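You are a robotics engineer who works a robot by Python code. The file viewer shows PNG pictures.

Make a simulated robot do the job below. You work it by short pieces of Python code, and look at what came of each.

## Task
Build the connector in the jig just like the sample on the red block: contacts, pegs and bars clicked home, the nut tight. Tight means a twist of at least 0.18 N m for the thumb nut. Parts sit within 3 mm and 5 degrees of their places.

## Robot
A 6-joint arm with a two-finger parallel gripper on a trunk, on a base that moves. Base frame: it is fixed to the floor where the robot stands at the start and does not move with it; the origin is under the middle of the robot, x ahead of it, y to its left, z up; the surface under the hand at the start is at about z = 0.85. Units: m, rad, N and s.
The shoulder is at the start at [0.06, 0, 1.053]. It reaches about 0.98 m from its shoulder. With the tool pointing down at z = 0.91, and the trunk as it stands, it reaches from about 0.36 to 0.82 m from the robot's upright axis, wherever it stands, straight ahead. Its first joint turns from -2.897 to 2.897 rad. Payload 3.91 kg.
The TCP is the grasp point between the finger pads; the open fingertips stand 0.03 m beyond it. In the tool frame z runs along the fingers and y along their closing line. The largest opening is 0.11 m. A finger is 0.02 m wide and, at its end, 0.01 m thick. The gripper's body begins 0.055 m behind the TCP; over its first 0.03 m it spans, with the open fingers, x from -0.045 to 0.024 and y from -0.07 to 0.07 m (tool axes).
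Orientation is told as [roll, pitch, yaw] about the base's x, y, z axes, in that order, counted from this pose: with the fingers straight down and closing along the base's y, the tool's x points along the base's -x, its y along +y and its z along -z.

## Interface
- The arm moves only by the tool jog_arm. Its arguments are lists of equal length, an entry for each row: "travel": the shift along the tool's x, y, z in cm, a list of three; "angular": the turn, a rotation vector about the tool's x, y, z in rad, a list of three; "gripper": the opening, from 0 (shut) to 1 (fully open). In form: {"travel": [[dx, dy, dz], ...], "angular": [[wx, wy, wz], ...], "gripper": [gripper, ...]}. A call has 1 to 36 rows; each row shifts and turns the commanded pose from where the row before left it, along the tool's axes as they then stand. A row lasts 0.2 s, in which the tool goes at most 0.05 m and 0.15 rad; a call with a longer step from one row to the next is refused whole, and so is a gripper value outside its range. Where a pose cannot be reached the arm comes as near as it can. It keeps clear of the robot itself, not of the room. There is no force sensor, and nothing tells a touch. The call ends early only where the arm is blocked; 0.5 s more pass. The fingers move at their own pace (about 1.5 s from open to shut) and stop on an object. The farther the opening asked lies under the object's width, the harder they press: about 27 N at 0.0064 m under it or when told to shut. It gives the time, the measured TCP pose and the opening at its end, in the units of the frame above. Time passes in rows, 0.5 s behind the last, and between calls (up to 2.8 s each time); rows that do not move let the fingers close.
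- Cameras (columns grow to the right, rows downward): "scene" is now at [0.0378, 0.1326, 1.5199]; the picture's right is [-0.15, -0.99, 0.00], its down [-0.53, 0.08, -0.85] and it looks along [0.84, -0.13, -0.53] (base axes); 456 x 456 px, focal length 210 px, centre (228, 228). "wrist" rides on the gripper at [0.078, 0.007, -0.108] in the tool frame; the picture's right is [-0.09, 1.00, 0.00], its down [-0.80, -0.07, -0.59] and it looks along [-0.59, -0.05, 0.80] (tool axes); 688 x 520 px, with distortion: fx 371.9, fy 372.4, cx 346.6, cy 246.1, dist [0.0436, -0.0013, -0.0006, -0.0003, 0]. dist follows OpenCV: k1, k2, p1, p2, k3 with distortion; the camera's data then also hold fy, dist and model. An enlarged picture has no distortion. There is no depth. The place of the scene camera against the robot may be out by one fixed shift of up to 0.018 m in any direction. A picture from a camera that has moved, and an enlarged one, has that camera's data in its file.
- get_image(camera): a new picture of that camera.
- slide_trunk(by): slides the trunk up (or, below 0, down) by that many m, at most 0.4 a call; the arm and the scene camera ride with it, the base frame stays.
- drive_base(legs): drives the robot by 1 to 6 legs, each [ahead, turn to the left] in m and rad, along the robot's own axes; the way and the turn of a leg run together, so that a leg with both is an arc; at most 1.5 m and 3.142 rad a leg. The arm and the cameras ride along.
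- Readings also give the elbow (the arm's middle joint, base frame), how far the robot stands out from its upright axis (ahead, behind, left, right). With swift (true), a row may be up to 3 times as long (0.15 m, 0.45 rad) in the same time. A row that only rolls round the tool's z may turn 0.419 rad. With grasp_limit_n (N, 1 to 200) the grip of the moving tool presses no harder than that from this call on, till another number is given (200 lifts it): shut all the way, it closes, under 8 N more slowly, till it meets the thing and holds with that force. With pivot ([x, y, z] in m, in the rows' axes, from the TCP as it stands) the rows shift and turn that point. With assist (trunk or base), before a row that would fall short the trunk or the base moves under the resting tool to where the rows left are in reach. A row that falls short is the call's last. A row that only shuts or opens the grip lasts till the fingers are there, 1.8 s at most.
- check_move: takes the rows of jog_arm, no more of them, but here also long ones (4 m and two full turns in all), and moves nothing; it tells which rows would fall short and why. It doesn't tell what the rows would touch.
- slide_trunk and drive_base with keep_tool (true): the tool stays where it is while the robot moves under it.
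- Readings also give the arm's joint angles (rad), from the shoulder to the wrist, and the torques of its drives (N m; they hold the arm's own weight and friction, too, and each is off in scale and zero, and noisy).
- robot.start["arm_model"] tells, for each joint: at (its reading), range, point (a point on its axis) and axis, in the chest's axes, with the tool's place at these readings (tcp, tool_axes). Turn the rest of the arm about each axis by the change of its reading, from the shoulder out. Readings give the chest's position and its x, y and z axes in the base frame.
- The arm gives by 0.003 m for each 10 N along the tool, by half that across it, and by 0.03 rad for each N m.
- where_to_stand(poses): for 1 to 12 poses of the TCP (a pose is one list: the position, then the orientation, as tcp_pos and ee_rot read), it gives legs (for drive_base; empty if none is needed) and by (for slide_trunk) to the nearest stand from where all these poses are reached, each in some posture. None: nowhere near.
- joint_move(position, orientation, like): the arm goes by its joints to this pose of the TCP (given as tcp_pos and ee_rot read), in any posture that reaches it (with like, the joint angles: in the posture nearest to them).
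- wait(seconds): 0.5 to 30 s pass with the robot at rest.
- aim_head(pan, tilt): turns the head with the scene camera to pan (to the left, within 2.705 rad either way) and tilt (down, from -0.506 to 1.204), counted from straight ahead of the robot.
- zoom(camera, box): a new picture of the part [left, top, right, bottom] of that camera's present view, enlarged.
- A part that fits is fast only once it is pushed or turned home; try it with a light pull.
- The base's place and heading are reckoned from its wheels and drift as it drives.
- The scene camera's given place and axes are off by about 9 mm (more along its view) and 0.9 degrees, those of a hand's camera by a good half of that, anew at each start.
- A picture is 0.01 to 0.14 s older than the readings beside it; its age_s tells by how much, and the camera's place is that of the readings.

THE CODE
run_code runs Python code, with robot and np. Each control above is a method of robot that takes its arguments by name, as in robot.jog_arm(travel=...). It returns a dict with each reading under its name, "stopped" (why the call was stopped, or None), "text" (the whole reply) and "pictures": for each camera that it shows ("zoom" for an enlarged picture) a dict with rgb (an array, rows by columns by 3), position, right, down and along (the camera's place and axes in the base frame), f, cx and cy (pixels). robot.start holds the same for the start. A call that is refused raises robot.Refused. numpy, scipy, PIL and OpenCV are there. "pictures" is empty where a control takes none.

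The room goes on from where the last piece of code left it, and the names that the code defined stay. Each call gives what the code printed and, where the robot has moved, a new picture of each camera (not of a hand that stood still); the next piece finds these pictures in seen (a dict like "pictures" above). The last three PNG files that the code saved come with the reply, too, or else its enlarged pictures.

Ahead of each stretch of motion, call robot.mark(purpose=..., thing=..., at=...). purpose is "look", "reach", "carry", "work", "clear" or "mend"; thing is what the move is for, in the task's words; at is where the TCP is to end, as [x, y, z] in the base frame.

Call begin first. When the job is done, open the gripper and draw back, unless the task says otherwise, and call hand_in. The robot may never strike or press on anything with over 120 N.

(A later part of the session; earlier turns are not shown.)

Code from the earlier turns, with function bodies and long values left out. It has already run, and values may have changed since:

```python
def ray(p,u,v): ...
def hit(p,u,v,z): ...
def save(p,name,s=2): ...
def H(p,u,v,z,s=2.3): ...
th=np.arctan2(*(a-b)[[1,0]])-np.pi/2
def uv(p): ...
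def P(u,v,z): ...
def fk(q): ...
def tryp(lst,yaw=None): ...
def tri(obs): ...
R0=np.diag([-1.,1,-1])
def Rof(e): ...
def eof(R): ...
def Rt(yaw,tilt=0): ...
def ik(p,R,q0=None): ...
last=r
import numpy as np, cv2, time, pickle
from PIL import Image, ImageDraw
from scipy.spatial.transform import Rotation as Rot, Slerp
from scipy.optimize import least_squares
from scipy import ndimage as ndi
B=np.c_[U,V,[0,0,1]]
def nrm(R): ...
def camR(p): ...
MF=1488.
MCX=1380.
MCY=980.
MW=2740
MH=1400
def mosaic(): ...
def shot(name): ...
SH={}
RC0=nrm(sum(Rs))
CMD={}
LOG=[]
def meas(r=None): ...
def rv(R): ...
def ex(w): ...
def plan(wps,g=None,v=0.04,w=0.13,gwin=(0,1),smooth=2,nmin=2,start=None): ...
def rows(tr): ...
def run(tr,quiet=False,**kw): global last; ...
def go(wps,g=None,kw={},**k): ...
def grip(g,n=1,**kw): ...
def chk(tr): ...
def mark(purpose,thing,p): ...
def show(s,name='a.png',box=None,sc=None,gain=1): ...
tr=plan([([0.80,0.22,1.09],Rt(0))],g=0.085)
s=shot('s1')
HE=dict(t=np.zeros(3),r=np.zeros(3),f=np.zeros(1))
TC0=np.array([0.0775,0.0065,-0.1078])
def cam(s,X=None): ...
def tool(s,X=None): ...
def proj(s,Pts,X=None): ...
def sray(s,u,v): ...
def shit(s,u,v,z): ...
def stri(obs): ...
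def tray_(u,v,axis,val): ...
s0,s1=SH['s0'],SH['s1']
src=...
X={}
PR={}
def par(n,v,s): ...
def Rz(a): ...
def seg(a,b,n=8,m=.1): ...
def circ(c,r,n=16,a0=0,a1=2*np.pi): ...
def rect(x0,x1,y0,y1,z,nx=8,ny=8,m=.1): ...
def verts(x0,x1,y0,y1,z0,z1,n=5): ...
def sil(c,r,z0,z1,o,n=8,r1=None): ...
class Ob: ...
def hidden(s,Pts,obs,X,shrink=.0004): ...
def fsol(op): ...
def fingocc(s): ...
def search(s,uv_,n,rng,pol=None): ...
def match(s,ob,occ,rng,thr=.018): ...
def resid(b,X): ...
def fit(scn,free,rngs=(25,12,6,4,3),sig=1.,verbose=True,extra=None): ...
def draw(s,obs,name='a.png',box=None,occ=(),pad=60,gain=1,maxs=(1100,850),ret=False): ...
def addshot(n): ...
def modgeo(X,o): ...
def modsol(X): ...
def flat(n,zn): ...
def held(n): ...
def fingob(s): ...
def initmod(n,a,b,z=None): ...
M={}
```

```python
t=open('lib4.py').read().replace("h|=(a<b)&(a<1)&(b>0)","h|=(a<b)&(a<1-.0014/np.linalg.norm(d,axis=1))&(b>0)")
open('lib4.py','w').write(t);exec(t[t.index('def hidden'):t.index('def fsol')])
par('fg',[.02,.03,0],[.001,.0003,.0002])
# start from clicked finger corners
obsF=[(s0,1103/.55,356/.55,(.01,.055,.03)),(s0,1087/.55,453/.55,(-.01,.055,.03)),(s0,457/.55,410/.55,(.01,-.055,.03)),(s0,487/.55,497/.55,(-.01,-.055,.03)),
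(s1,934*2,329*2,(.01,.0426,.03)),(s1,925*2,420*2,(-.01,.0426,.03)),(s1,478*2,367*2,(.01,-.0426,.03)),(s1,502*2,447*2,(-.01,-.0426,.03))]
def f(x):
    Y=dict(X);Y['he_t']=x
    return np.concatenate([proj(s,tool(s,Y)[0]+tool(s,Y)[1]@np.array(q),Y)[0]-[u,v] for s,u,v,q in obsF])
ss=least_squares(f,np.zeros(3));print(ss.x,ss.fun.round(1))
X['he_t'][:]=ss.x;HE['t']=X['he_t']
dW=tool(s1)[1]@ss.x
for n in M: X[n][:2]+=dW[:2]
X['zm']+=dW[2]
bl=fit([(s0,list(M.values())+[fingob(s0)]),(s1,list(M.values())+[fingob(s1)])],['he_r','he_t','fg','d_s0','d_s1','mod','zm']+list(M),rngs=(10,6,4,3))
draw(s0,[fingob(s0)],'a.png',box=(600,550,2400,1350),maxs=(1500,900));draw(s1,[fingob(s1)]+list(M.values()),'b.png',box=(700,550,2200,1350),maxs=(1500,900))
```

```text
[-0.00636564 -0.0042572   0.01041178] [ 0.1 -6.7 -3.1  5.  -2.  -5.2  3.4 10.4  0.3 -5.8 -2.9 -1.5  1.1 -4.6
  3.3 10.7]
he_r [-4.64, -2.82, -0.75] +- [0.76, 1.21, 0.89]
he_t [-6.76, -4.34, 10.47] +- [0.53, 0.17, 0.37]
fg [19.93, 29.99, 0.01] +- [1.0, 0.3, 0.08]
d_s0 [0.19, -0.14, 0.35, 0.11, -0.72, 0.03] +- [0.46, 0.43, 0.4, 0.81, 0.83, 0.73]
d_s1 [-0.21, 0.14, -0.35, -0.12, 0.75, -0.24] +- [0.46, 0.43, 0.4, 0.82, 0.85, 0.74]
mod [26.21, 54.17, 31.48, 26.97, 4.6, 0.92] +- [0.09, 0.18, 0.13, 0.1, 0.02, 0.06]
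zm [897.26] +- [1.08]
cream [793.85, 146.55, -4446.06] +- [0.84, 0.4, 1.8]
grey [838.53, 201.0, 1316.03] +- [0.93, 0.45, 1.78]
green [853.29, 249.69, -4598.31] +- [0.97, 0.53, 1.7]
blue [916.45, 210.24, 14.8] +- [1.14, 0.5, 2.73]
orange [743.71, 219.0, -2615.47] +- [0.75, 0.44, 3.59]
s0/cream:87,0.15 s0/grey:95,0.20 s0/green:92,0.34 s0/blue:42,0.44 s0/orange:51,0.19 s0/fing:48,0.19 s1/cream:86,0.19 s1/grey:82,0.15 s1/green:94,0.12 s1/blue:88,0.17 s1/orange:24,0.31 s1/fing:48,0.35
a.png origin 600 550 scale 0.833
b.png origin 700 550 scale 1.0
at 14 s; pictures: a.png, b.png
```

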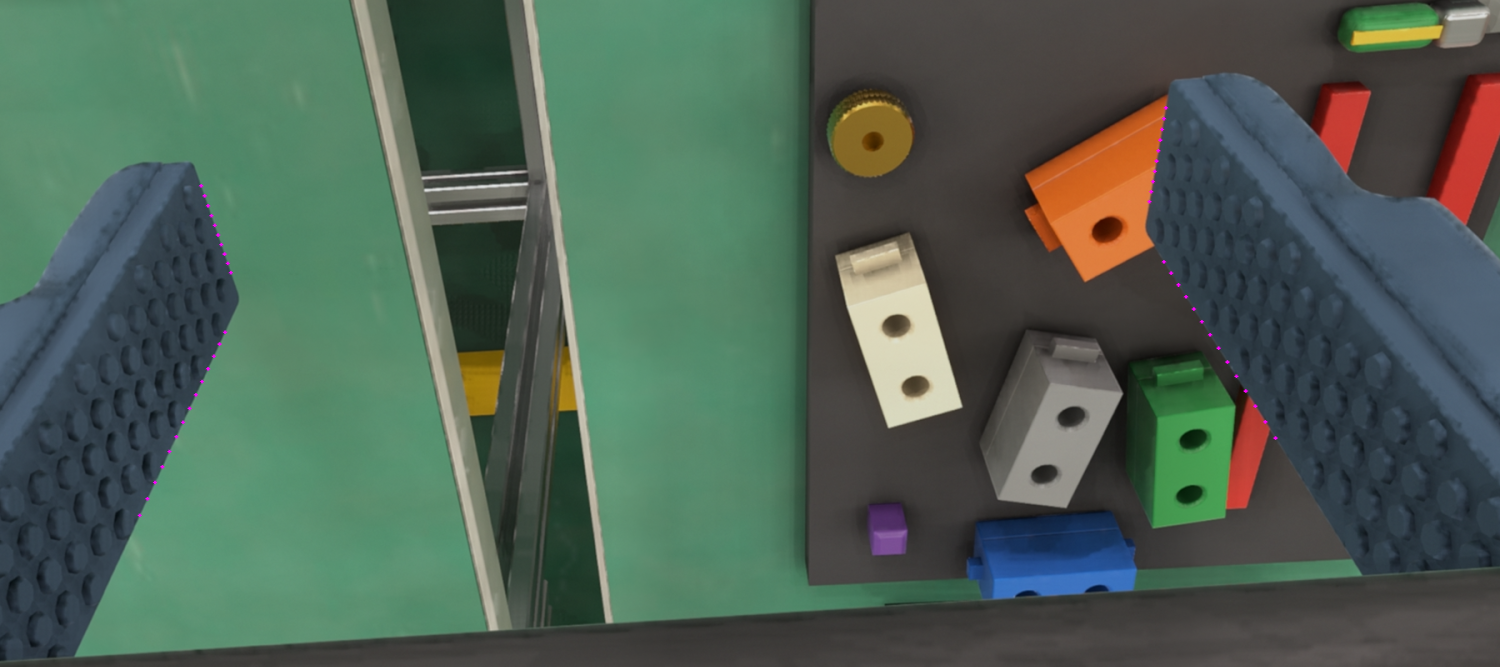

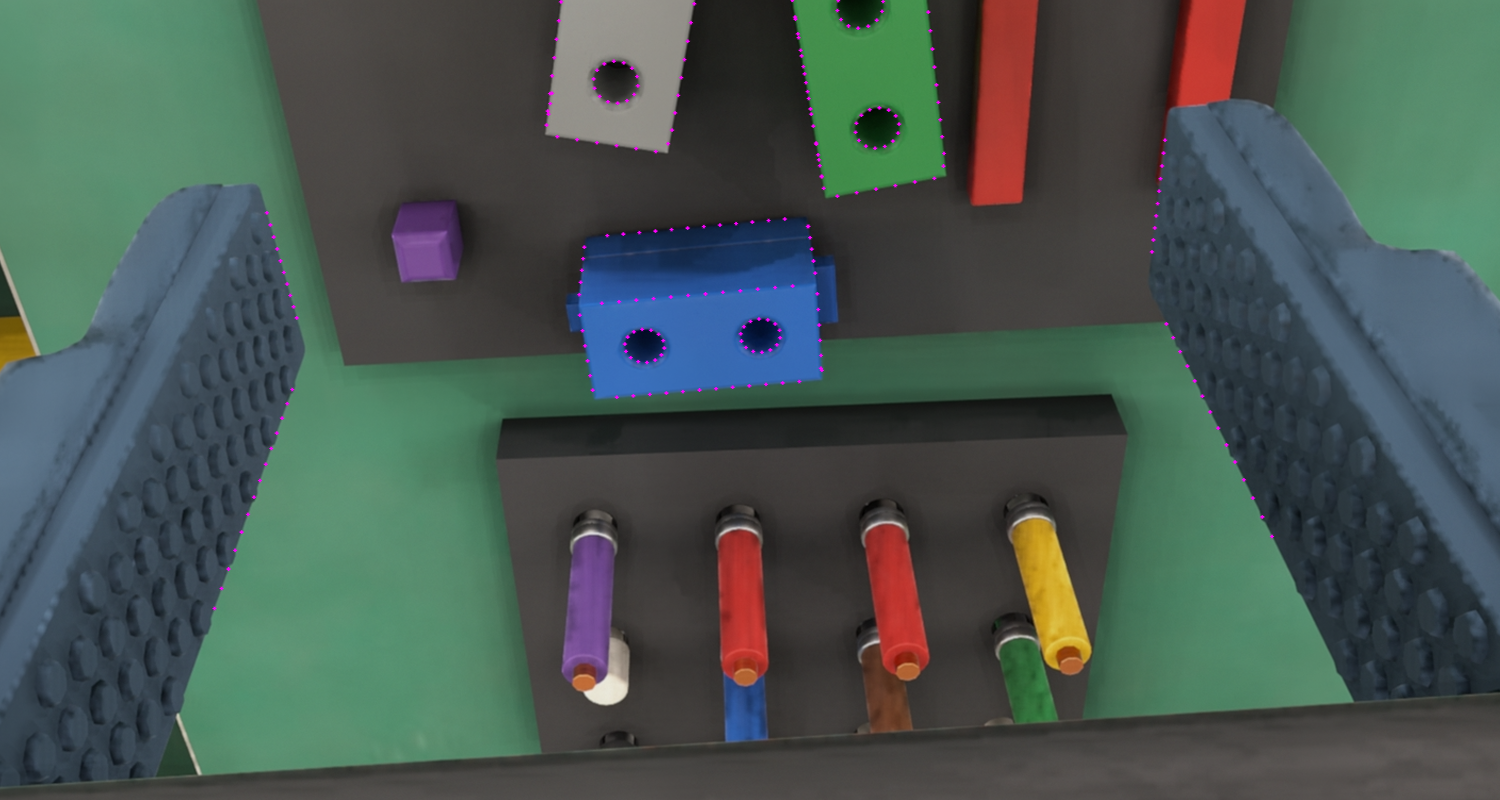

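```python
def local(s,ob,u,v,axis,val):
    p,R=ob.pose(X,s);o,d=sray(s,u,v);o=R.T@(o-p);d=R.T@d;return ((o+d*(val-o[axis])/d[axis])*1e3).round(1)
f=lambda u,v:(1060+u/1.364,340+v/1.364)
for q in[(338,90),(444,105)]: print('grey root',local(s1,M['grey'],*f(*q),1,.027))
for q in[(610,179),(711,160)]: print('green root',local(s1,M['green'],*f(*q),1,.027))
for q in[(622,651),(627,725)]: print('blue root',local(s1,M['blue'],*f(*q),1,.027))
for q in[(647,650),(651,723),(282,701),(287,738),(645,635)]: print('blue',local(s1,M['blue'],*f(*q),2,-.015))
pb,Rb=M['blue'].pose(X,s1)
tgt=pb+[0,0,.03+.03]
mark('reach','blue module',tgt)
go([(tgt+[-.02,0,.03],Rt(X['blue'][2])),(tgt,None,.025)],g=0.076)
s=addshot('s2')
bl=fit([(s,list(M.values())+[fingob(s)]) for s in(s0,s1,SH['s2'])],['he_r','he_t','fg','d_s0','d_s1','d_s2','mod','zm']+list(M),rngs=(20,10,6,4,3))
draw(s,[fingob(s)]+list(M.values()),'a.png',box=(500,0,2300,1350))
```

```text
grey root [ -7.6  27.  -15.2]
grey root [  7.9  27.  -16.8]
green root [ -7.4  27.  -16.7]
green root [  7.6  27.  -15.9]
blue root [-20.6  27.    5.7]
blue root [-8.  27.   8.1]
blue [ -8.2  32.2 -15. ]
blue [  6.7  32.2 -15. ]
blue [ -4.6 -31.8 -15. ]
blue [  3.1 -32.1 -15. ]
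blue [-11.2  32.  -15. ]
t 16.1 p [0.9163 0.2088 0.955 ] err mm [-0.2 -1.4 -2.3] mrad [-3.  3. -2.] op 0.0764 q [0.291, 0.756, 0.0, 1.354, -0.003, 1.033, -0.311] tau [-0.04, -21.97, 0.48, -9.01, 0.01, 0.06, 0.04]
he_r [-4.43, -2.98, -0.95] +- [0.64, 1.01, 0.75]
he_t [-6.2, -4.32, 9.68] +- [0.52, 0.14, 0.35]
fg [19.91, 29.99, 0.36] +- [1.0, 0.3, 0.06]
d_s0 [0.17, -0.14, 0.48, 0.12, -0.97, 0.42] +- [0.43, 0.38, 0.38, 0.79, 0.79, 0.65]
d_s1 [0.13, 0.62, -0.3, 0.02, -0.04, 0.42] +- [0.31, 0.32, 0.32, 0.79, 0.78, 0.64]
d_s2 [-0.32, -0.47, -0.17, -0.27, 1.07, -0.8] +- [0.4, 0.34, 0.37, 0.87, 0.84, 0.72]
mod [26.28, 54.28, 31.55, 27.07, 4.65, 0.9] +- [0.06, 0.11, 0.1, 0.06, 0.02, 0.05]
zm [897.27] +- [0.66]
cream [794.07, 146.81, -4445.36] +- [0.62, 0.31, 1.69]
grey [838.86, 201.45, 1316.92] +- [0.65, 0.32, 1.56]
green [853.58, 250.3, -4596.74] +- [0.67, 0.35, 1.49]
blue [917.09, 210.76, 16.77] +- [0.73, 0.34, 1.48]
orange [743.71, 219.42, -2614.47] +- [0.6, 0.32, 3.66]
s0/cream:87,0.20 s0/grey:95,0.23 s0/green:91,0.38 s0/blue:42,0.43 s0/orange:50,0.24 s0/fing:48,0.13 s1/cream:86,0.18 s1/grey:82,0.15 s1/green:94,0.15 s1/blue:89,0.15 s1/orange:24,0.19 s1/fing:48,0.77 s2/grey:14,0.35 s2/green:39,0.48 s2/blue:86,0.30 s2/fing:48,0.79
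a.png origin 500 0 scale 0.611
at 16 s; pictures: scene, wrist, a.png
```

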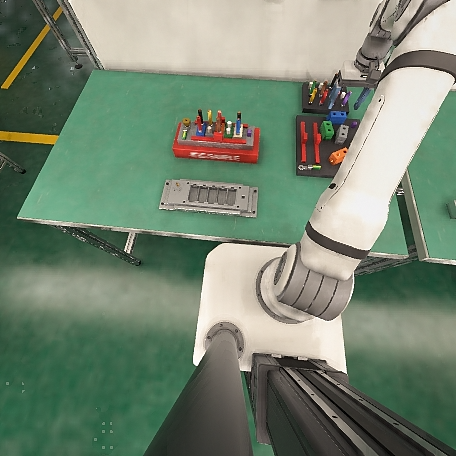

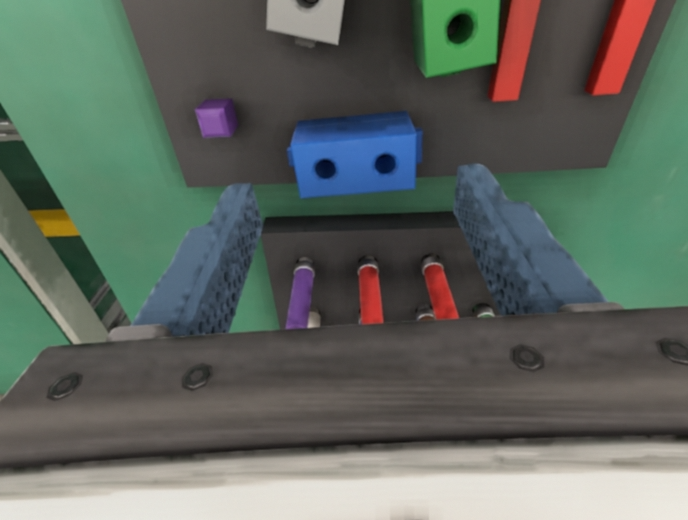

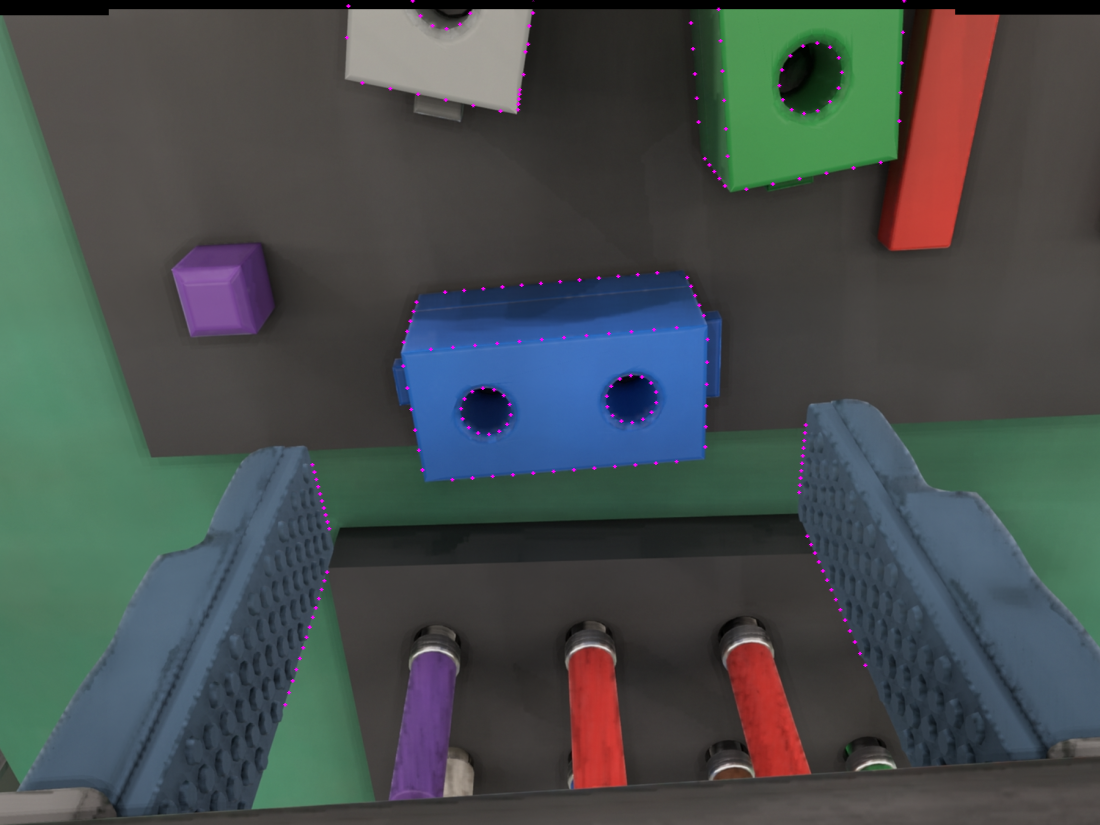

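```python
src=r'''
def offs(s):
    p,R=tool(s);return p-s['cp'],R@s['cR'].T
def addshot(n):
    s=shot(n);par('d_'+n,np.zeros(6),[.0005]*3+[.001]*3);s['d']=X['d_'+n];s['cp']=CMD['p'].copy();s['cR']=CMD['R'].copy();return s
def aim(s,p,R):
    dp,dR=offs(s);return np.array(p)-dp,dR.T@R
'''
open('lib5.py','w').write(src);exec(src)
s=SH['s2'];s['cp']=CMD['p'].copy();s['cR']=CMD['R'].copy()
print(offs(s)[0],rv(offs(s)[1]))
pb,Rb=M['blue'].pose(X,s)
p,R=aim(s,pb+[0,0,.03-.012],Rt(X['blue'][2]))
mark('reach','blue module',p)
go([(p,R,.018)],g=.068)
grip(0.046)
s=addshot('s3');show(s,'a.png',(700,400,2200,1350))
# rough jig place from the scene camera, referred to the tray
zj=robot.zoom(camera='scene',box=[155,160,263,230])['pictures']['zoom'];save(zj,'b.png',2.3)
```

```text
[ 3.13801400e-04  9.06244558e-05 -2.27342915e-03] [-0.00267246  0.00433287 -0.00126749]
t 17.7 p [0.9153 0.2082 0.9167] err mm [-1.5 -2.5 -0.8] mrad [-3. -4. -5.] op 0.068 q [0.295, 0.798, 0.0, 1.391, 0.003, 0.944, -0.316] tau [-0.44, -22.88, -0.13, -9.03, -0.06, 0.07, 0.09]
t 19.0 p [0.9156 0.2082 0.9165] err mm [-1.2 -2.4 -1. ] mrad [-3. -4. -5.] op 0.0535 q [0.295, 0.799, 0.0, 1.389, 0.003, 0.946, -0.318] tau [-0.68, -22.74, 0.11, -8.44, -0.02, -0.05, 0.09]
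a.png origin 700 400 scale 0.733
at 19 s; pictures: scene, wrist, a.png, b.png
```

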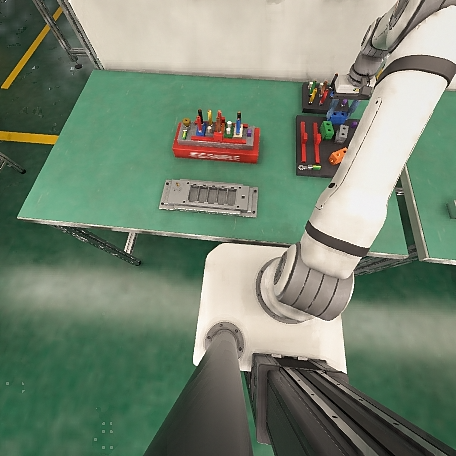

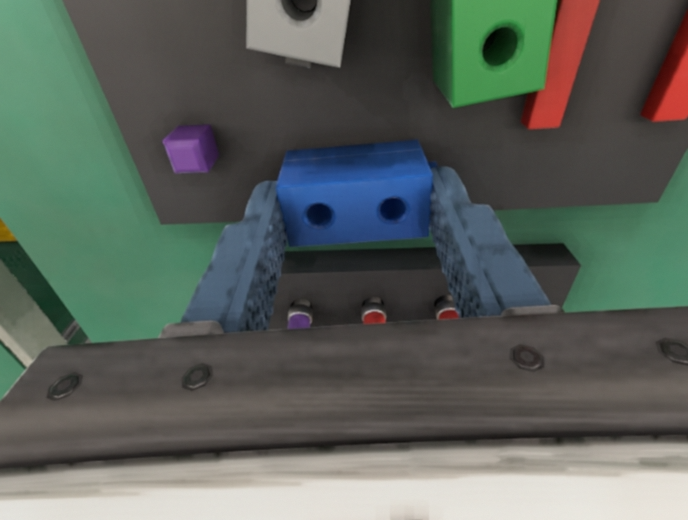

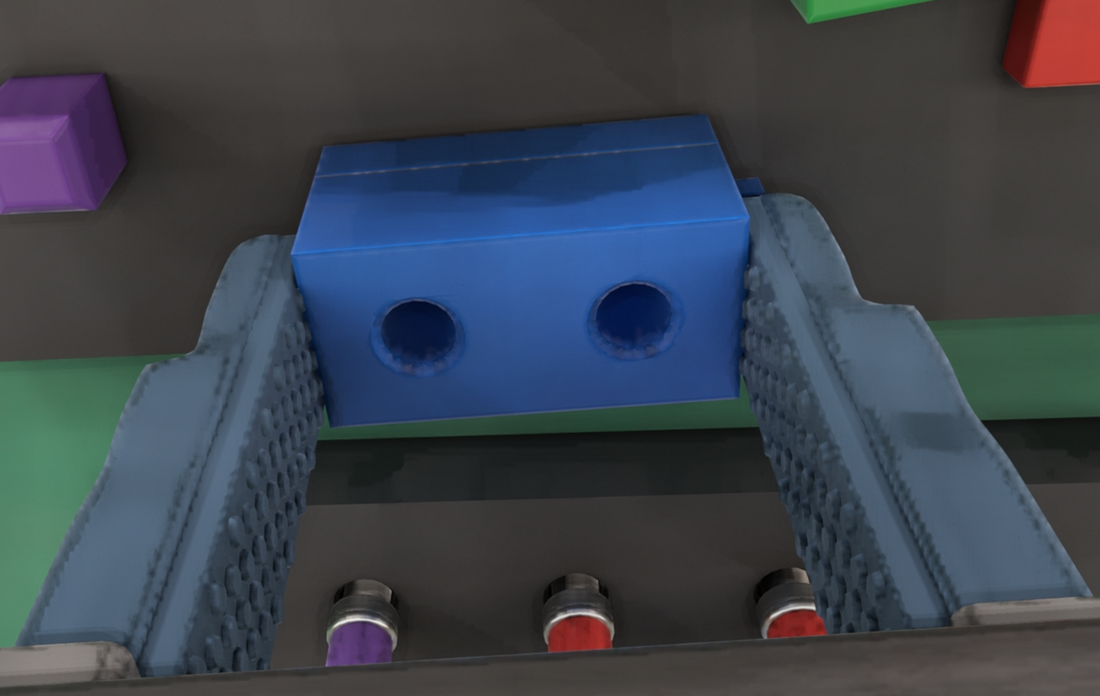

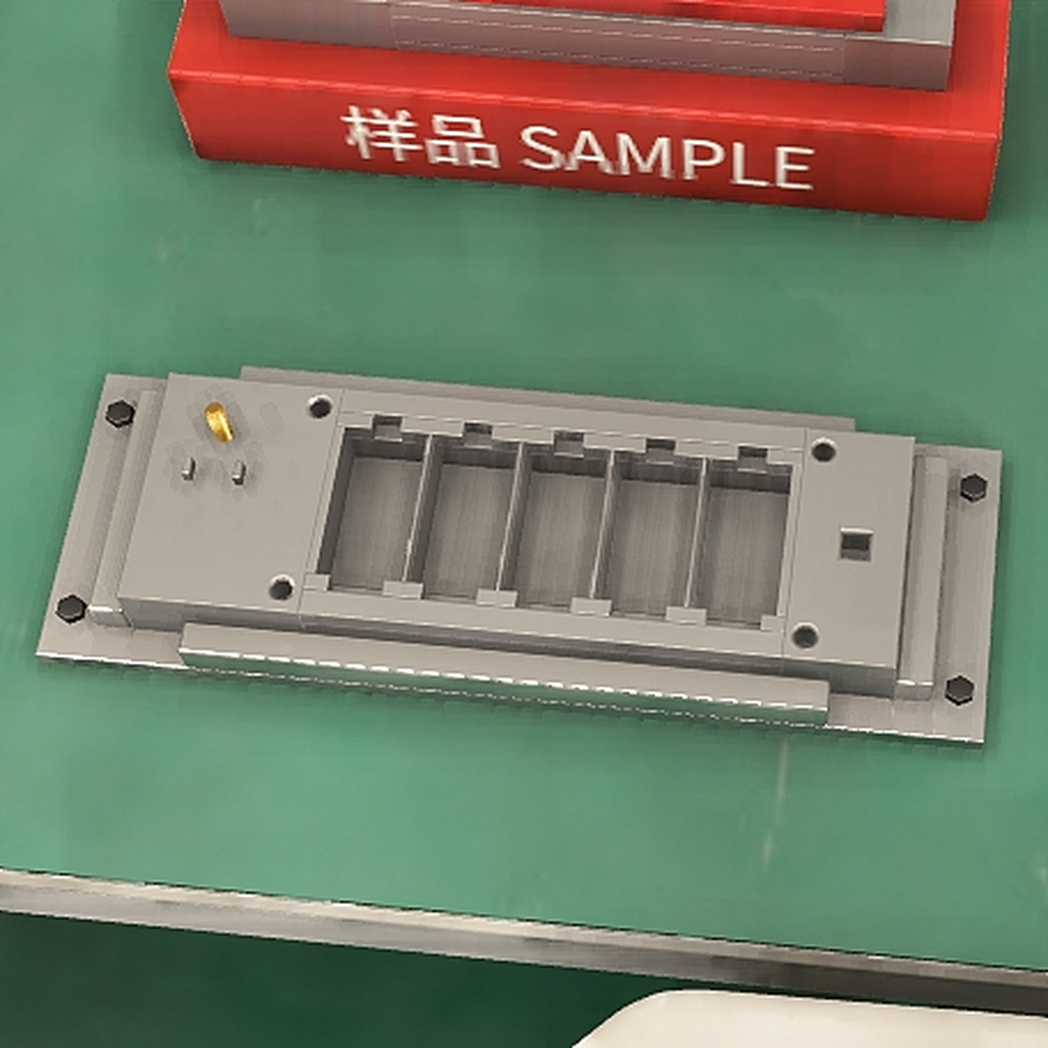

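```python
def heldmod(n,flip=False,z=.018):
    par('h_'+n,[0,0,z,0,0,np.pi if flip else 0],[.005]*3+[.1]*3)
    return Ob('h_'+n,held('h_'+n),modgeo,modsol,['h_'+n,'mod'])
hb=heldmod('blue');s=SH['s3']
bl=fit([(s,[hb,M['grey'],M['green']])],['h_blue','d_s3'],rngs=(20,10,6,4,3))
p0=CMD['p'].copy()
tgt=np.array([.56,.57,1.02])
tr=plan([(p0+[0,0,.06],None,.03),([.72,.42,1.03],Rt(.9)),(tgt,Rt(np.pi/2))]);print(len(tr));chk(tr)
mark('carry','blue module',tgt)
run(tr);s=addshot('s4');show(s)
```

```text
h_blue [-0.62, -0.05, 18.49, -0.44, 16.78, -0.29] +- [0.06, 0.04, 0.1, 3.02, 1.33, 2.12]
d_s3 [0.62, -0.07, -0.33, -0.19, -0.2, 0.49] +- [0.03, 0.04, 0.08, 0.84, 0.97, 0.51]
s3/h_blue:74,0.28 s3/grey:17,0.52 s3/green:40,0.71
17
every row is in reach
t 22.9 p [0.5582 0.5702 1.0187] err mm [-1.8  0.2 -1.3] mrad [-1.  5.  2.] op 0.0535 q [-0.602, -0.058, 0.0, 2.4, 0.003, 0.805, -0.977] tau [-0.32, -6.77, 0.2, -8.04, 0.06, 0.04, 0.04]
a.png origin 0 0 scale 0.5
at 23 s; pictures: scene, wrist, a.png
```

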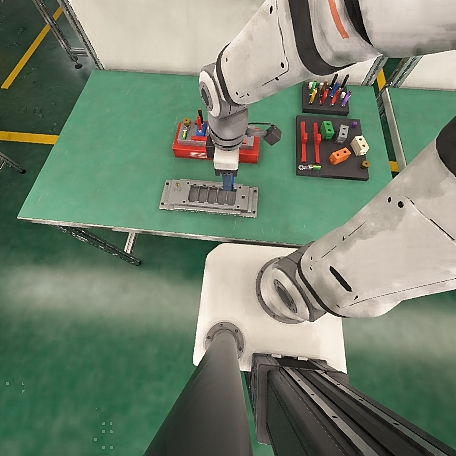

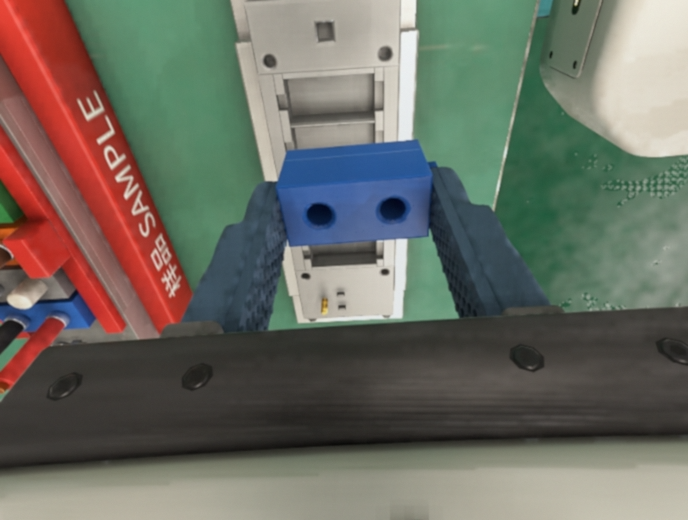

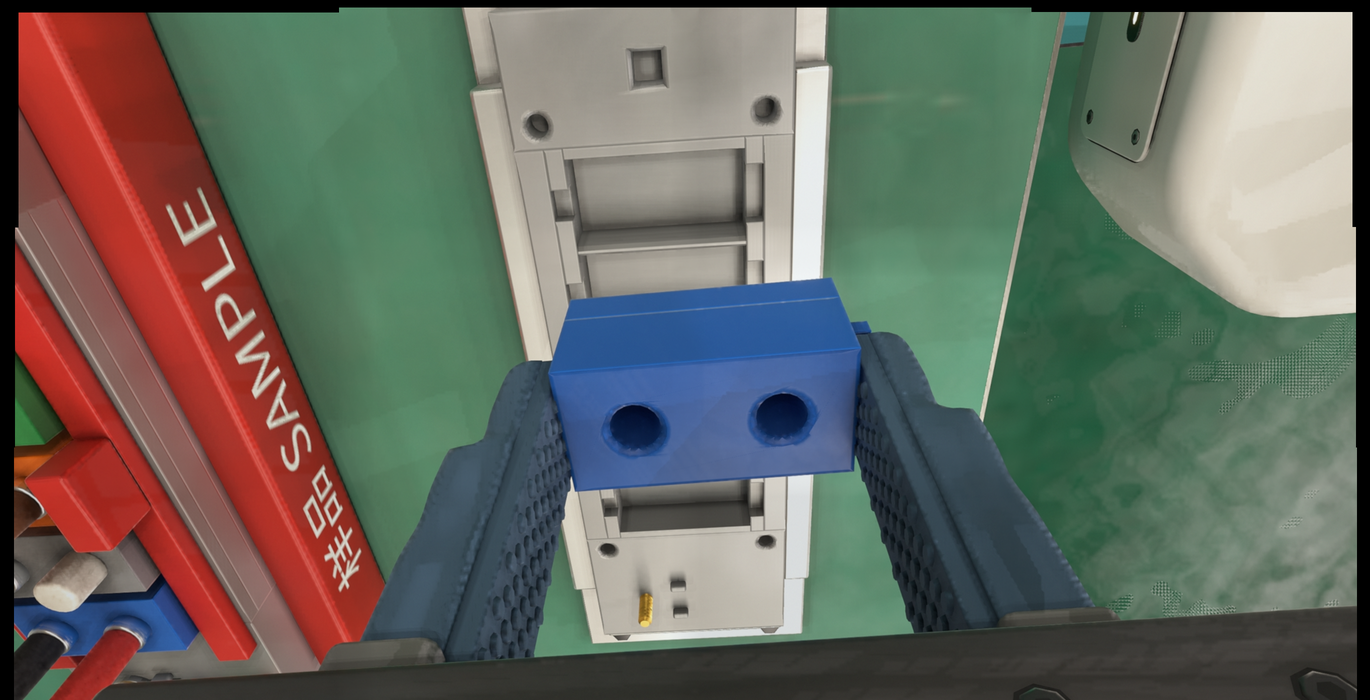

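```python
s=SH['s4']
for n,u,v in [('h1',537,125),('h2',765,108),('h3',608,549),('h4',766,541),('key',647,66),('oFR',795,135),('pk1a',566,160),('pk1b',746,149),('pk5a',620,530),('pk5b',750,525),('stud',645,598)]:
    print(n,shit(s,u*2,v*2,.876).round(4))
show(s,'a.png',(900,0,1700,620),gain=.8);show(s,'b.png',(1100,920,1680,1320),gain=.8)
```

```text
h1 [0.6033 0.539  0.876 ]
h2 [0.5357 0.5404 0.876 ]
h3 [0.6076 0.7058 0.876 ]
h4 [0.5397 0.7077 0.876 ]
key [0.5689 0.5267 0.876 ]
oFR [0.5269 0.5485 0.876 ]
pk1a [0.5965 0.5494 0.876 ]
pk1b [0.5417 0.5511 0.876 ]
pk5a [0.6009 0.6958 0.876 ]
pk5b [0.5462 0.6983 0.876 ]
stud [0.5953 0.7366 0.876 ]
a.png origin 900 0 scale 1.375
b.png origin 1100 920 scale 1.897
at 23 s; pictures: a.png, b.png
```

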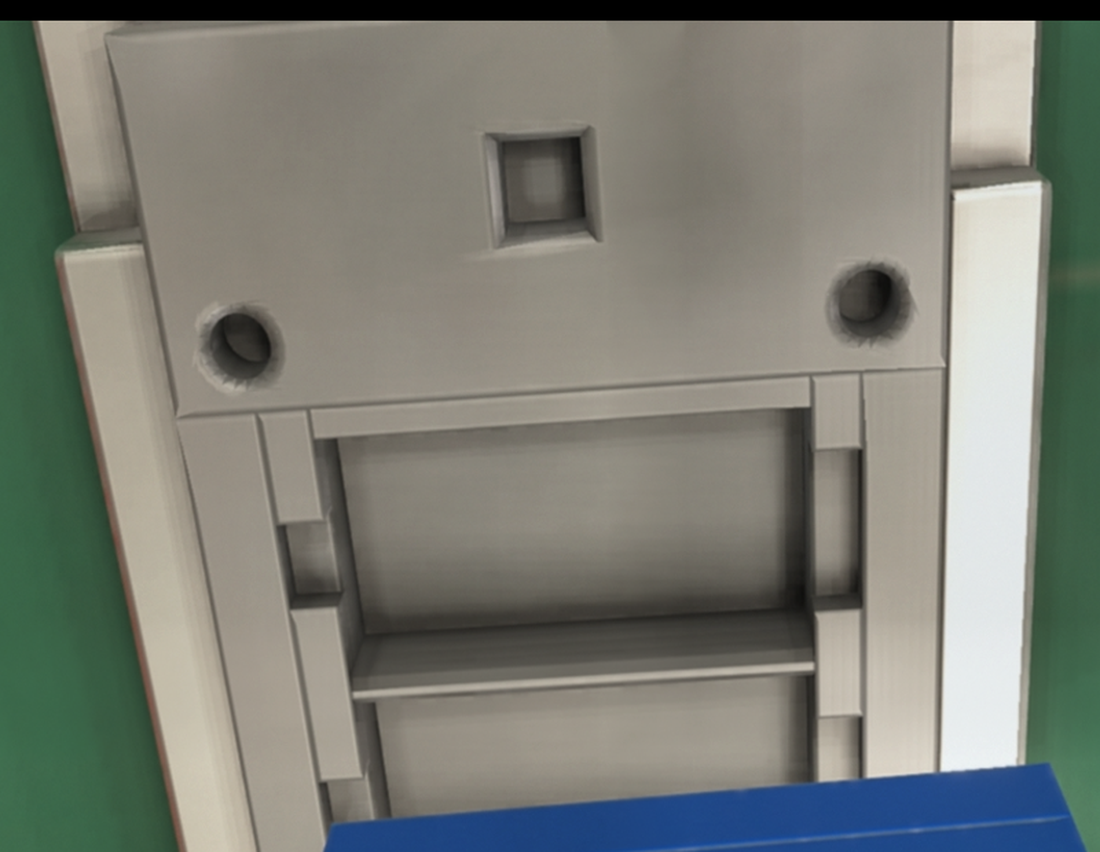

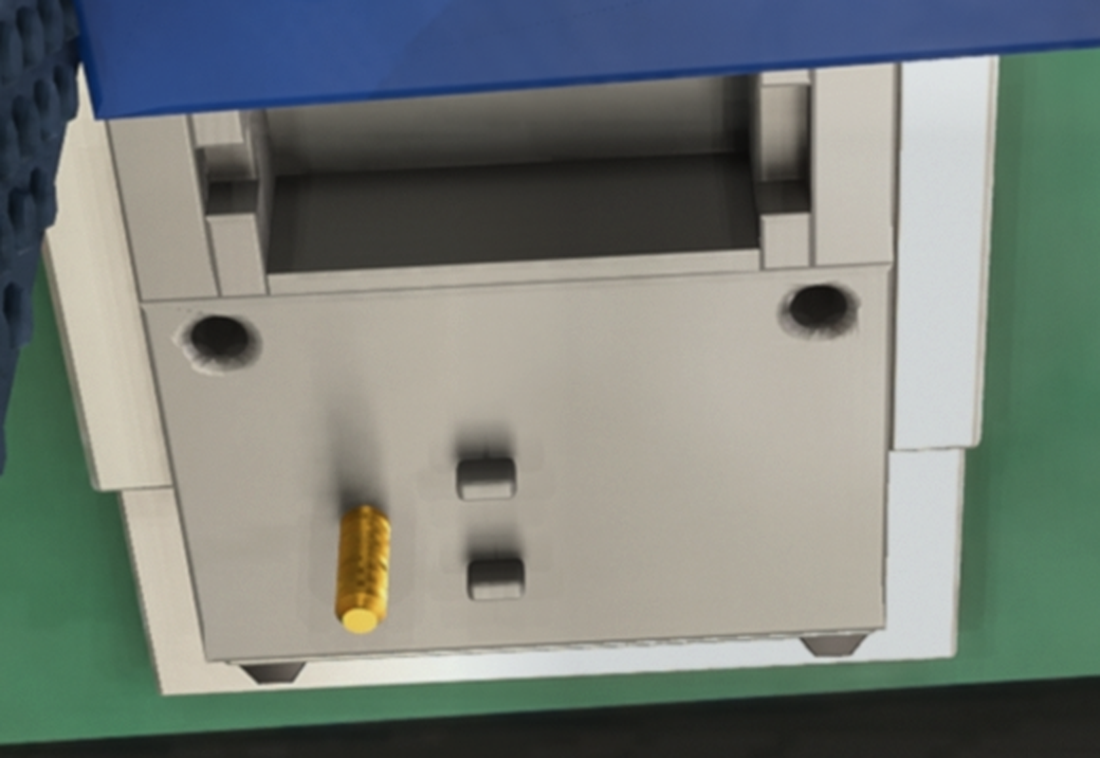

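```python
tgt=np.array([.573,.682,.957])
mark('carry','blue module',tgt)
go([(tgt+[0,-.02,.025],Rt(np.pi/2-.025)),(tgt,None,.025)])
s=addshot('s5');show(s,'a.png',(700,0,2100,1350),gain=.8)
for n,a,b in []: pass
```

```text
t 24.5 p [0.5724 0.6802 0.9554] err mm [-0.6 -1.8 -1.6] mrad [ 2. -0.  4.] op 0.0535 q [-0.82, 0.248, 0.0, 2.244, -0.002, 0.648, -0.731] tau [-0.89, -12.35, 0.39, -6.55, 0.01, -0.08, 0.04]
a.png origin 700 0 scale 0.667
at 24 s; pictures: scene, wrist, a.png
```

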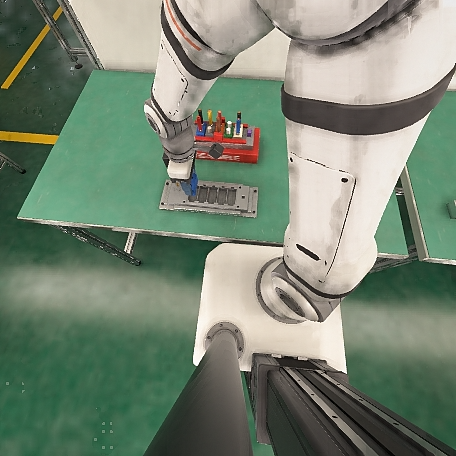

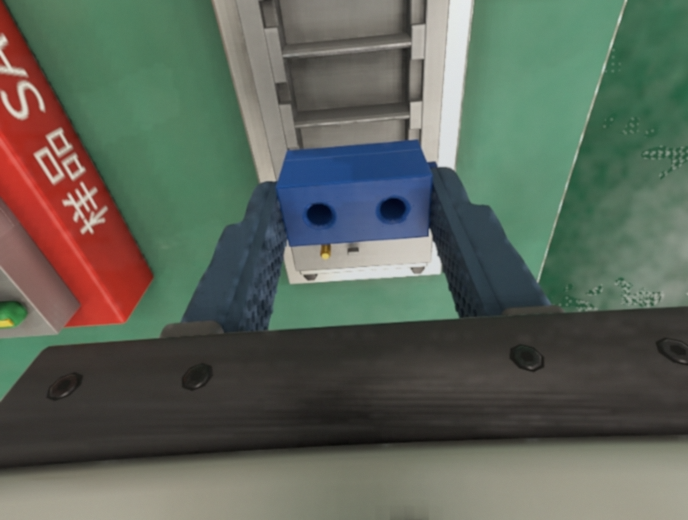

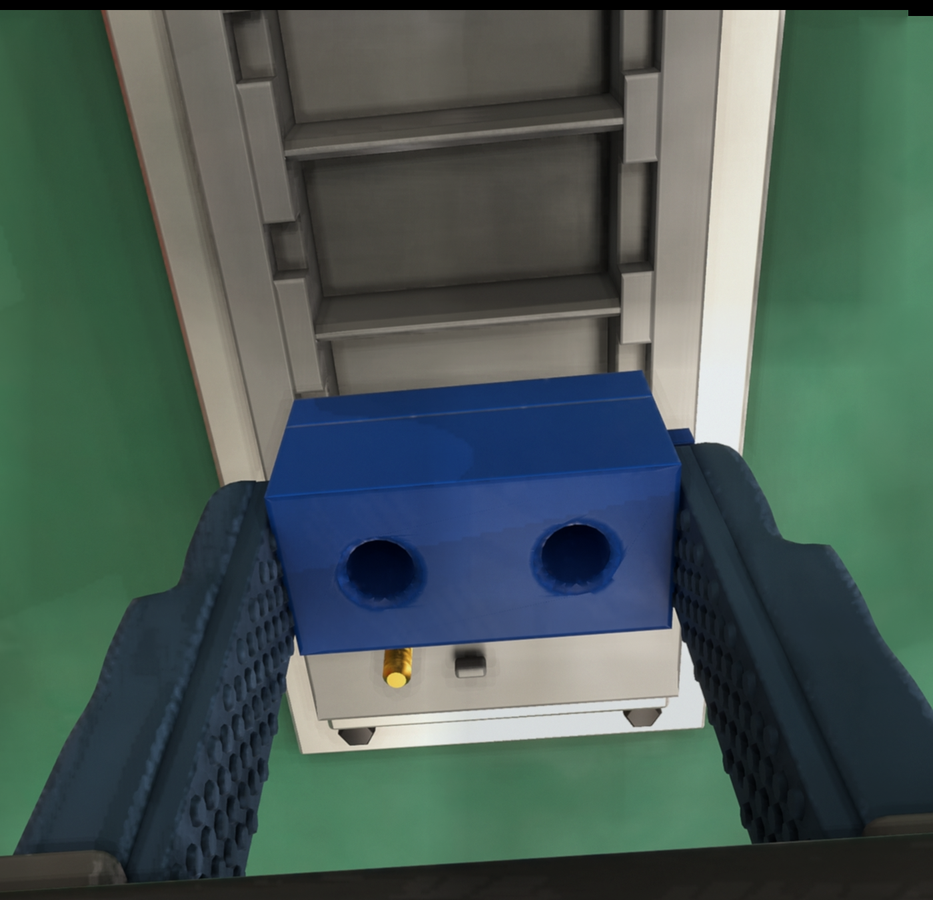

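```python
s4,s5=SH['s4'],SH['s5']
f4=lambda u,v:(1100+u/1.897,920+v/1.897);f5=lambda u,v:(700+u/.6667,v/.6667);f4a=lambda u,v:(900+u/1.375,v/1.375)
print('studtop',stri([(s4,*f4(359,620)),(s5,*f5(397,680))]))
print('cBL',stri([(s4,*f4(205,659)),(s5,*f5(317,719))]));print('cFL',stri([(s4,*f4(884,628)),(s5,*f5(678,695))]))
print('plBL',stri([(s4,*f4(161,694)),(s5,*f5(302,753))]));print('plFL',stri([(s4,*f4(956,656)),(s5,*f5(704,728))]))
print('post',stri([(s4,*f4(496,594)),(s5,*f5(471,672))]))
par('jig',[.5716,.6232,.876,-.025],[.01,.01,.01,.05]);par('jigt',[0,0],.004)
def jigpose(X,s): return X['jig'][:3].copy(),ex([X['jigt'][0],X['jigt'][1],0])@Rz(X['jig'][3])
J=Ob('jig',jigpose,None,None,['jig','jigt','jd','jd2'])
for n,s,q in [('n1a',s4,f4a(279,523)),('n1b',s4,f4a(322,519)),('n1c',s4,f4a(290,610)),('w1a',s4,f4a(815,448)),('w1b',s4,f4a(861,447)),('w1c',s4,f4a(817,612)),('d1',s4,f4a(600,678)),('d1top',s4,f4a(600,670)),('w2a',s4,f4a(820,716)),('end',s4,f4a(600,421)),('endR',s4,f4a(600,6)),('key',s4,f4a(484,134)),('key',s4,f4a(602,241)),('keyi',s4,f4a(499,140)),('keyi',s4,f4a(586,231)),('e5',s4,f4(500,261)),('cBL',s4,f4(205,659)),('cFL',s4,f4(884,628)),('cBR',s4,f4a(107,36)),
  ('n3',s5,f5(236,84)),('w3',s5,f5(640,72)),('w4a',s5,f5(640,162)),('w4b',s5,f5(640,272)),('d3',s5,f5(450,145)),('d4',s5,f5(450,330))]:
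    print(n,local(s,J,*q,2,0))
```

```text
studtop (array([0.5929, 0.7275, 0.9002]), [2.6, 4.1])
cBL (array([0.6148, 0.7492, 0.884 ]), [2.7, 4.2])
cFL (array([0.5343, 0.7504, 0.8852]), [1.5, 2.4])
plBL (array([0.6268, 0.7777, 0.863 ]), [3.3, 4.7])
plFL (array([0.5226, 0.7818, 0.8619]), [1.7, 2.5])
post (array([0.5785, 0.7333, 0.8922]), [1.1, 1.7])
n1a [ 32.7 -64.7   0. ]
n1b [ 27.8 -64.8   0. ]
n1c [ 33.1 -55.    0. ]
w1a [-28.1 -68.8   0. ]
w1b [-33.2 -68.6  -0. ]
w1c [-28.1 -50.8   0. ]
d1 [ -2.2 -44.8   0. ]
d1top [ -2.3 -45.7   0. ]
w2a [-28.2 -38.5   0. ]
end [ -4.5 -73.1  -0. ]
endR [  -7.5 -111.4    0. ]
key [   5.2 -101.2   -0. ]
key [ -6.1 -90.7   0. ]
keyi [   3.7 -100.6    0. ]
keyi [ -4.5 -91.8   0. ]
e5 [ 1.5 74.5  0. ]
cBL [ 42.5 136.   -0. ]
cFL [-41.9 136.4   0. ]
cBR [  41.8 -111.9    0. ]
n3 [32.3  4.3  0. ]
w3 [-30.3   8.1   0. ]
w4a [-30.6  20.8   0. ]
w4b [-31.1  38.2   0. ]
d3 [-0.1 15.7  0. ]
d4 [ 2.5 45.4  0. ]
at 24 s; pictures: none, as the robot has not moved
```

```python
src=r'''
def jiggeo(X,o):
    Pp,hw,hl,nw,nn,nl,Wo,y0,y1=X['jd'];hx,hy,hr,hz,ky,kh,dd=X['jd2']
    c=[seg((k*Wo,y0,0),(k*Wo,y1,0),40,.02) for k in(-1,1)]+[seg((-Wo,y,0),(Wo,y,0),12) for y in(y0,y1)]
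    for i in range(5):
        y=(i-2)*Pp
        for k,w in((-1,nw),(1,nn)):
            c+=[seg((k*hl,y+j*w,0),(k*(hl+nl),y+j*w,0),3,.25) for j in(-1,1)]
            c+=[seg((k*(hl+nl),y-w,0),(k*(hl+nl),y+w,0),3,.2)]
            if i<4: c+=[seg((k*hl,y+w,0),(k*hl,y+Pp-w,0),4,.15)]
    c+=[seg((-hl,k*(2*Pp+hw),0),(hl,k*(2*Pp+hw),0),10) for k in(-1,1)]
    c+=[circ((a*hx,b*hy,-hz),hr,14) for a in(-1,1) for b in(-1,1)]
    return c
def jigsol(X): return [('b',(-.0425,-.111,-.022),(.0425,.135,-.0012))]
J=Ob('jig',jigpose,jiggeo,jigsol,['jig','jigt','jd','jd2'])
'''
open('lib6.py','w').write(src);exec(src)
X['jig'][1]+=.0003
par('jd',[.030,.0137,.0277,.009,.0048,.0052,.0422,-.1117,.1355],.002);par('jd2',[.034,.0835,.0032,.001,-.096,.0045,0],[.002,.002,.001,.0005,.002,.001,.001])
bl=fit([(s4,[J],[hb])],['jig','jd','jd2'],rngs=(10,6,4,3),verbose=False)
bl=fit([(s4,[J,hb]),(s5,[J,hb])],['jig','jigt','jd','jd2','d_s4','d_s5','h_blue'],rngs=(25,18,12,8,6,4,3))
draw(s4,[J,hb],'a.png',gain=.8,maxs=(1100,1300));draw(s5,[J,hb],'b.png',gain=.8,maxs=(1100,1100))
```

```text
jig [571.28, 623.31, 874.87, -26.07] +- [0.37, 0.5, 1.12, 0.76]
jigt [-0.15, 0.33] +- [1.46, 1.51]
jd [30.2, 13.51, 27.68, 8.84, 4.81, 5.64, 42.41, -111.7, 139.45] +- [0.15, 0.09, 0.14, 0.05, 0.04, 0.05, 0.22, 2.0, 0.72]
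jd2 [34.03, 83.45, 3.26, 0.65, -96.0, 4.5, 0.0] +- [0.18, 0.42, 0.03, 0.1, 2.0, 1.0, 1.0]
d_s4 [-0.25, -0.32, -1.16, -0.66, 0.18, 0.48] +- [0.37, 0.45, 0.39, 0.91, 0.93, 0.75]
d_s5 [0.25, 0.32, 1.17, 0.07, -0.07, -0.39] +- [0.37, 0.45, 0.39, 0.94, 0.95, 0.75]
h_blue [-0.5, -0.05, 18.68, -0.55, 9.94, -0.25] +- [0.05, 0.02, 0.08, 2.22, 1.11, 1.58]
s4/jig:190,0.24 s4/h_blue:73,0.57 s5/jig:90,0.19 s5/h_blue:73,0.47
a.png origin 923 0 scale 0.972
b.png origin 449 0 scale 0.714
at 24 s; pictures: a.png, b.png
```

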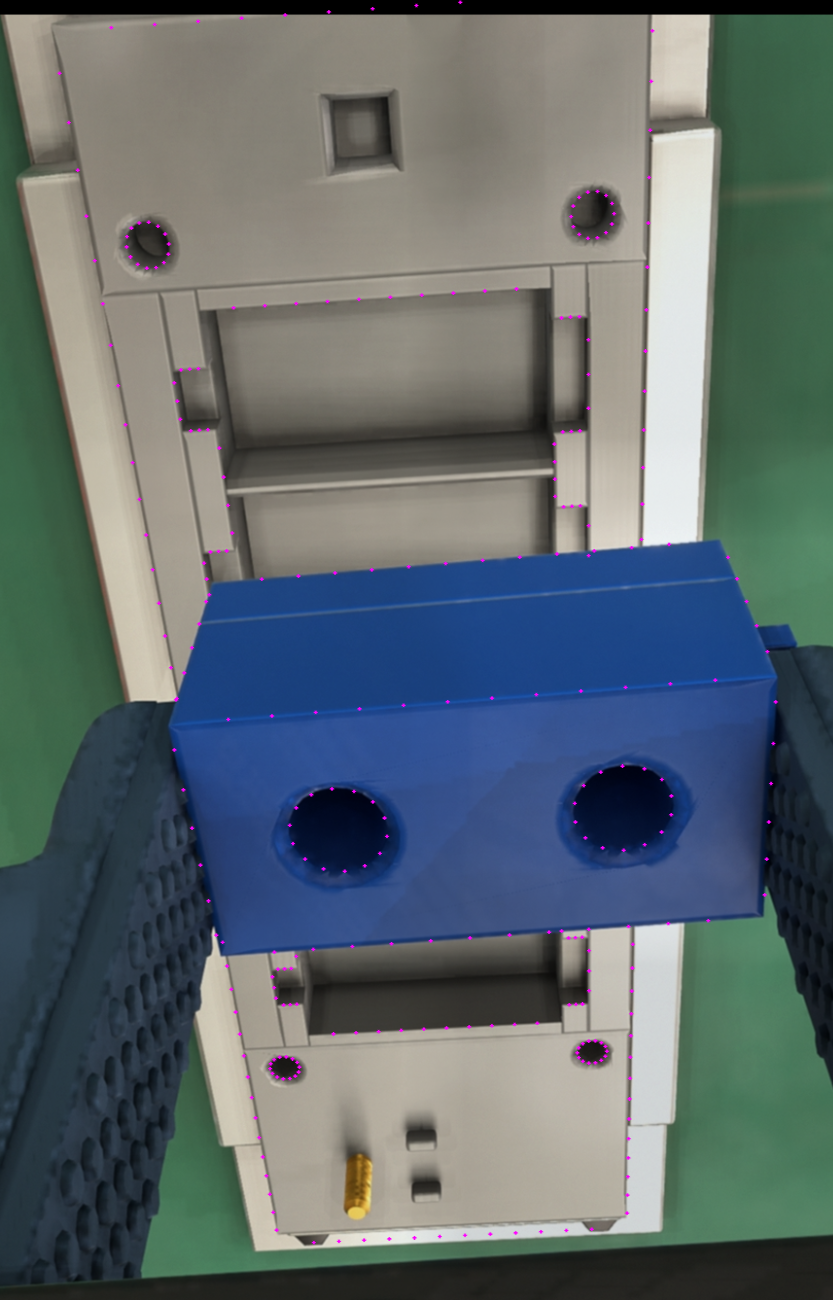

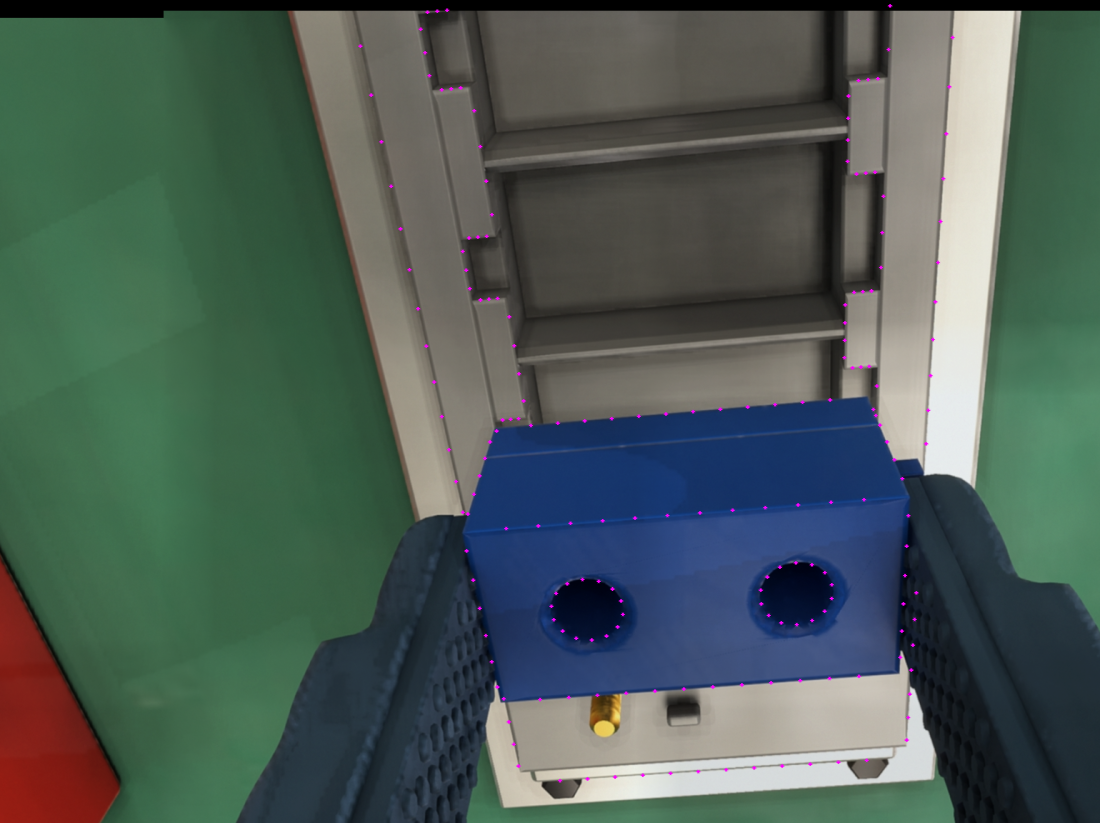

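```python
src=r'''
def addshot(n):
    s=shot(n);par('d_'+n,np.zeros(6),[.0008]*3+[.0012]*3);s['d']=X['d_'+n];s['cp']=CMD['p'].copy();s['cR']=CMD['R'].copy();return s
def nshot():
    return addshot('s%d'%len(SH))
def toolfor(hn,p,R):
    """tool pose that puts held thing hn at pose p,R"""
    h=X[hn];Rt_=R@(ex(h[3:])@R0).T;return p-Rt_@h[:3],Rt_
def injig(loc,yaw=0):
    p,R=jigpose(X,None);return p+R@np.array(loc,float),R@Rz(yaw)
def rel(ob,s,p,R):
    a,Ra=ob.pose(X,s);Rj=jigpose(X,None)[1];e=Rj.T@(a-p);w=Rj.T@rv(Ra@R.T)
    print('rel mm',(e*1e3).round(2),'mrad',(w*1e3).round(1));return e,w
'''
open('lib7.py','w').write(src);exec(src)
for n in SH: PR['d_'+n]=(np.zeros(6),np.array([.0008]*3+[.0012]*3))
X['jd'][8]=.1363;PR['jd'][0][8]=.1363
MS=list(M.values())
scn=[(SH[n],MS) for n in('s0','s1','s2')]+[(SH['s3'],[hb,M['grey'],M['green']]),(s4,[J,hb]),(s5,[J,hb])]
bl=fit(scn,['he_r','jig','jigt','jd','jd2','h_blue','mod','zm']+list(M)+['d_s%d'%i for i in range(6)],rngs=(5,4,3),verbose=2)
def pocket(i,z): return injig([0,(2-i)*X['jd'][0],z],np.pi/2)
rel(hb,s5,*pocket(0,.0315))
p,R=aim(s5,*toolfor('h_blue',*pocket(0,.0315+.004)))
mark('carry','blue module',p)
go([(p,R,.015)])
s=nshot();bl=fit([(s,[J,hb])],['d_'+s['name']],rngs=(15,8,4,3));rel(hb,s,*pocket(0,.0315))
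draw(s,[J,hb],'a.png',gain=.8,box=(950,200,1950,1050))
```

```text
he_r [-3.85, -0.78, -1.55] +- [0.93, 1.1, 2.86]
jig [571.38, 623.08, 874.07, -25.43] +- [0.63, 0.78, 1.57, 2.98]
jigt [-2.16, 0.32] +- [1.81, 1.73]
jd [30.29, 13.54, 27.77, 8.87, 4.81, 5.67, 42.54, -111.7, 136.75] +- [0.21, 0.11, 0.2, 0.07, 0.05, 0.06, 0.3, 2.0, 0.95]
jd2 [34.13, 83.68, 3.26, 0.66, -96.0, 4.5, 0.0] +- [0.24, 0.58, 0.03, 0.1, 2.0, 1.0, 1.0]
h_blue [-0.01, -0.06, 18.49, 0.89, 7.28, -0.38] +- [0.23, 0.22, 0.3, 1.8, 1.36, 3.07]
mod [26.21, 54.12, 31.72, 27.02, 4.66, 0.87] +- [0.07, 0.14, 0.11, 0.07, 0.01, 0.03]
zm [897.41] +- [0.69]
cream [793.45, 146.82, -4444.35] +- [0.48, 0.46, 3.16]
grey [838.11, 201.41, 1316.71] +- [0.51, 0.51, 3.04]
green [852.77, 250.2, -4596.24] +- [0.56, 0.55, 3.02]
blue [916.12, 210.75, 17.25] +- [0.65, 0.65, 3.14]
orange [743.17, 219.32, -2615.29] +- [0.45, 0.45, 4.47]
s0/cream:87,0.31 s0/grey:95,0.20 s0/green:89,0.39 s0/blue:42,0.55 s0/orange:51,0.25 s1/cream:86,0.17 s1/grey:81,0.19 s1/green:94,0.16 s1/blue:89,0.25 s1/orange:24,0.16 s2/grey:14,0.23 s2/green:39,0.32 s2/blue:86,0.18 s3/h_blue:73,0.24 s3/grey:17,0.16 s3/green:40,0.56 s4/jig:200,0.34 s4/h_blue:73,0.23 s5/jig:86,0.17 s5/h_blue:73,0.26
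rel mm [ 0.21 -2.74 31.71] mrad [-2.6 -3.9  0.9]
t 25.7 p [0.5736 0.6832 0.9283] err mm [ 0.7 -1.4 -1. ] mrad [-5.  3.  2.] op 0.0535 q [-0.822, 0.311, 0.0, 2.255, 0.009, 0.581, -0.737] tau [-0.28, -13.49, -0.07, -6.22, -0.05, -0.07, 0.07]
d_s6 [0.09, 1.55, -0.28, 0.61, -0.02, -0.37] +- [0.06, 0.05, 0.05, 0.62, 1.03, 0.46]
s6/jig:81,0.16 s6/h_blue:73,0.37
rel mm [-0.61 -0.62  3.22] mrad [-4.8  6.9  0.6]
a.png origin 950 200 scale 1.0
at 26 s; pictures: scene, wrist, a.png
```

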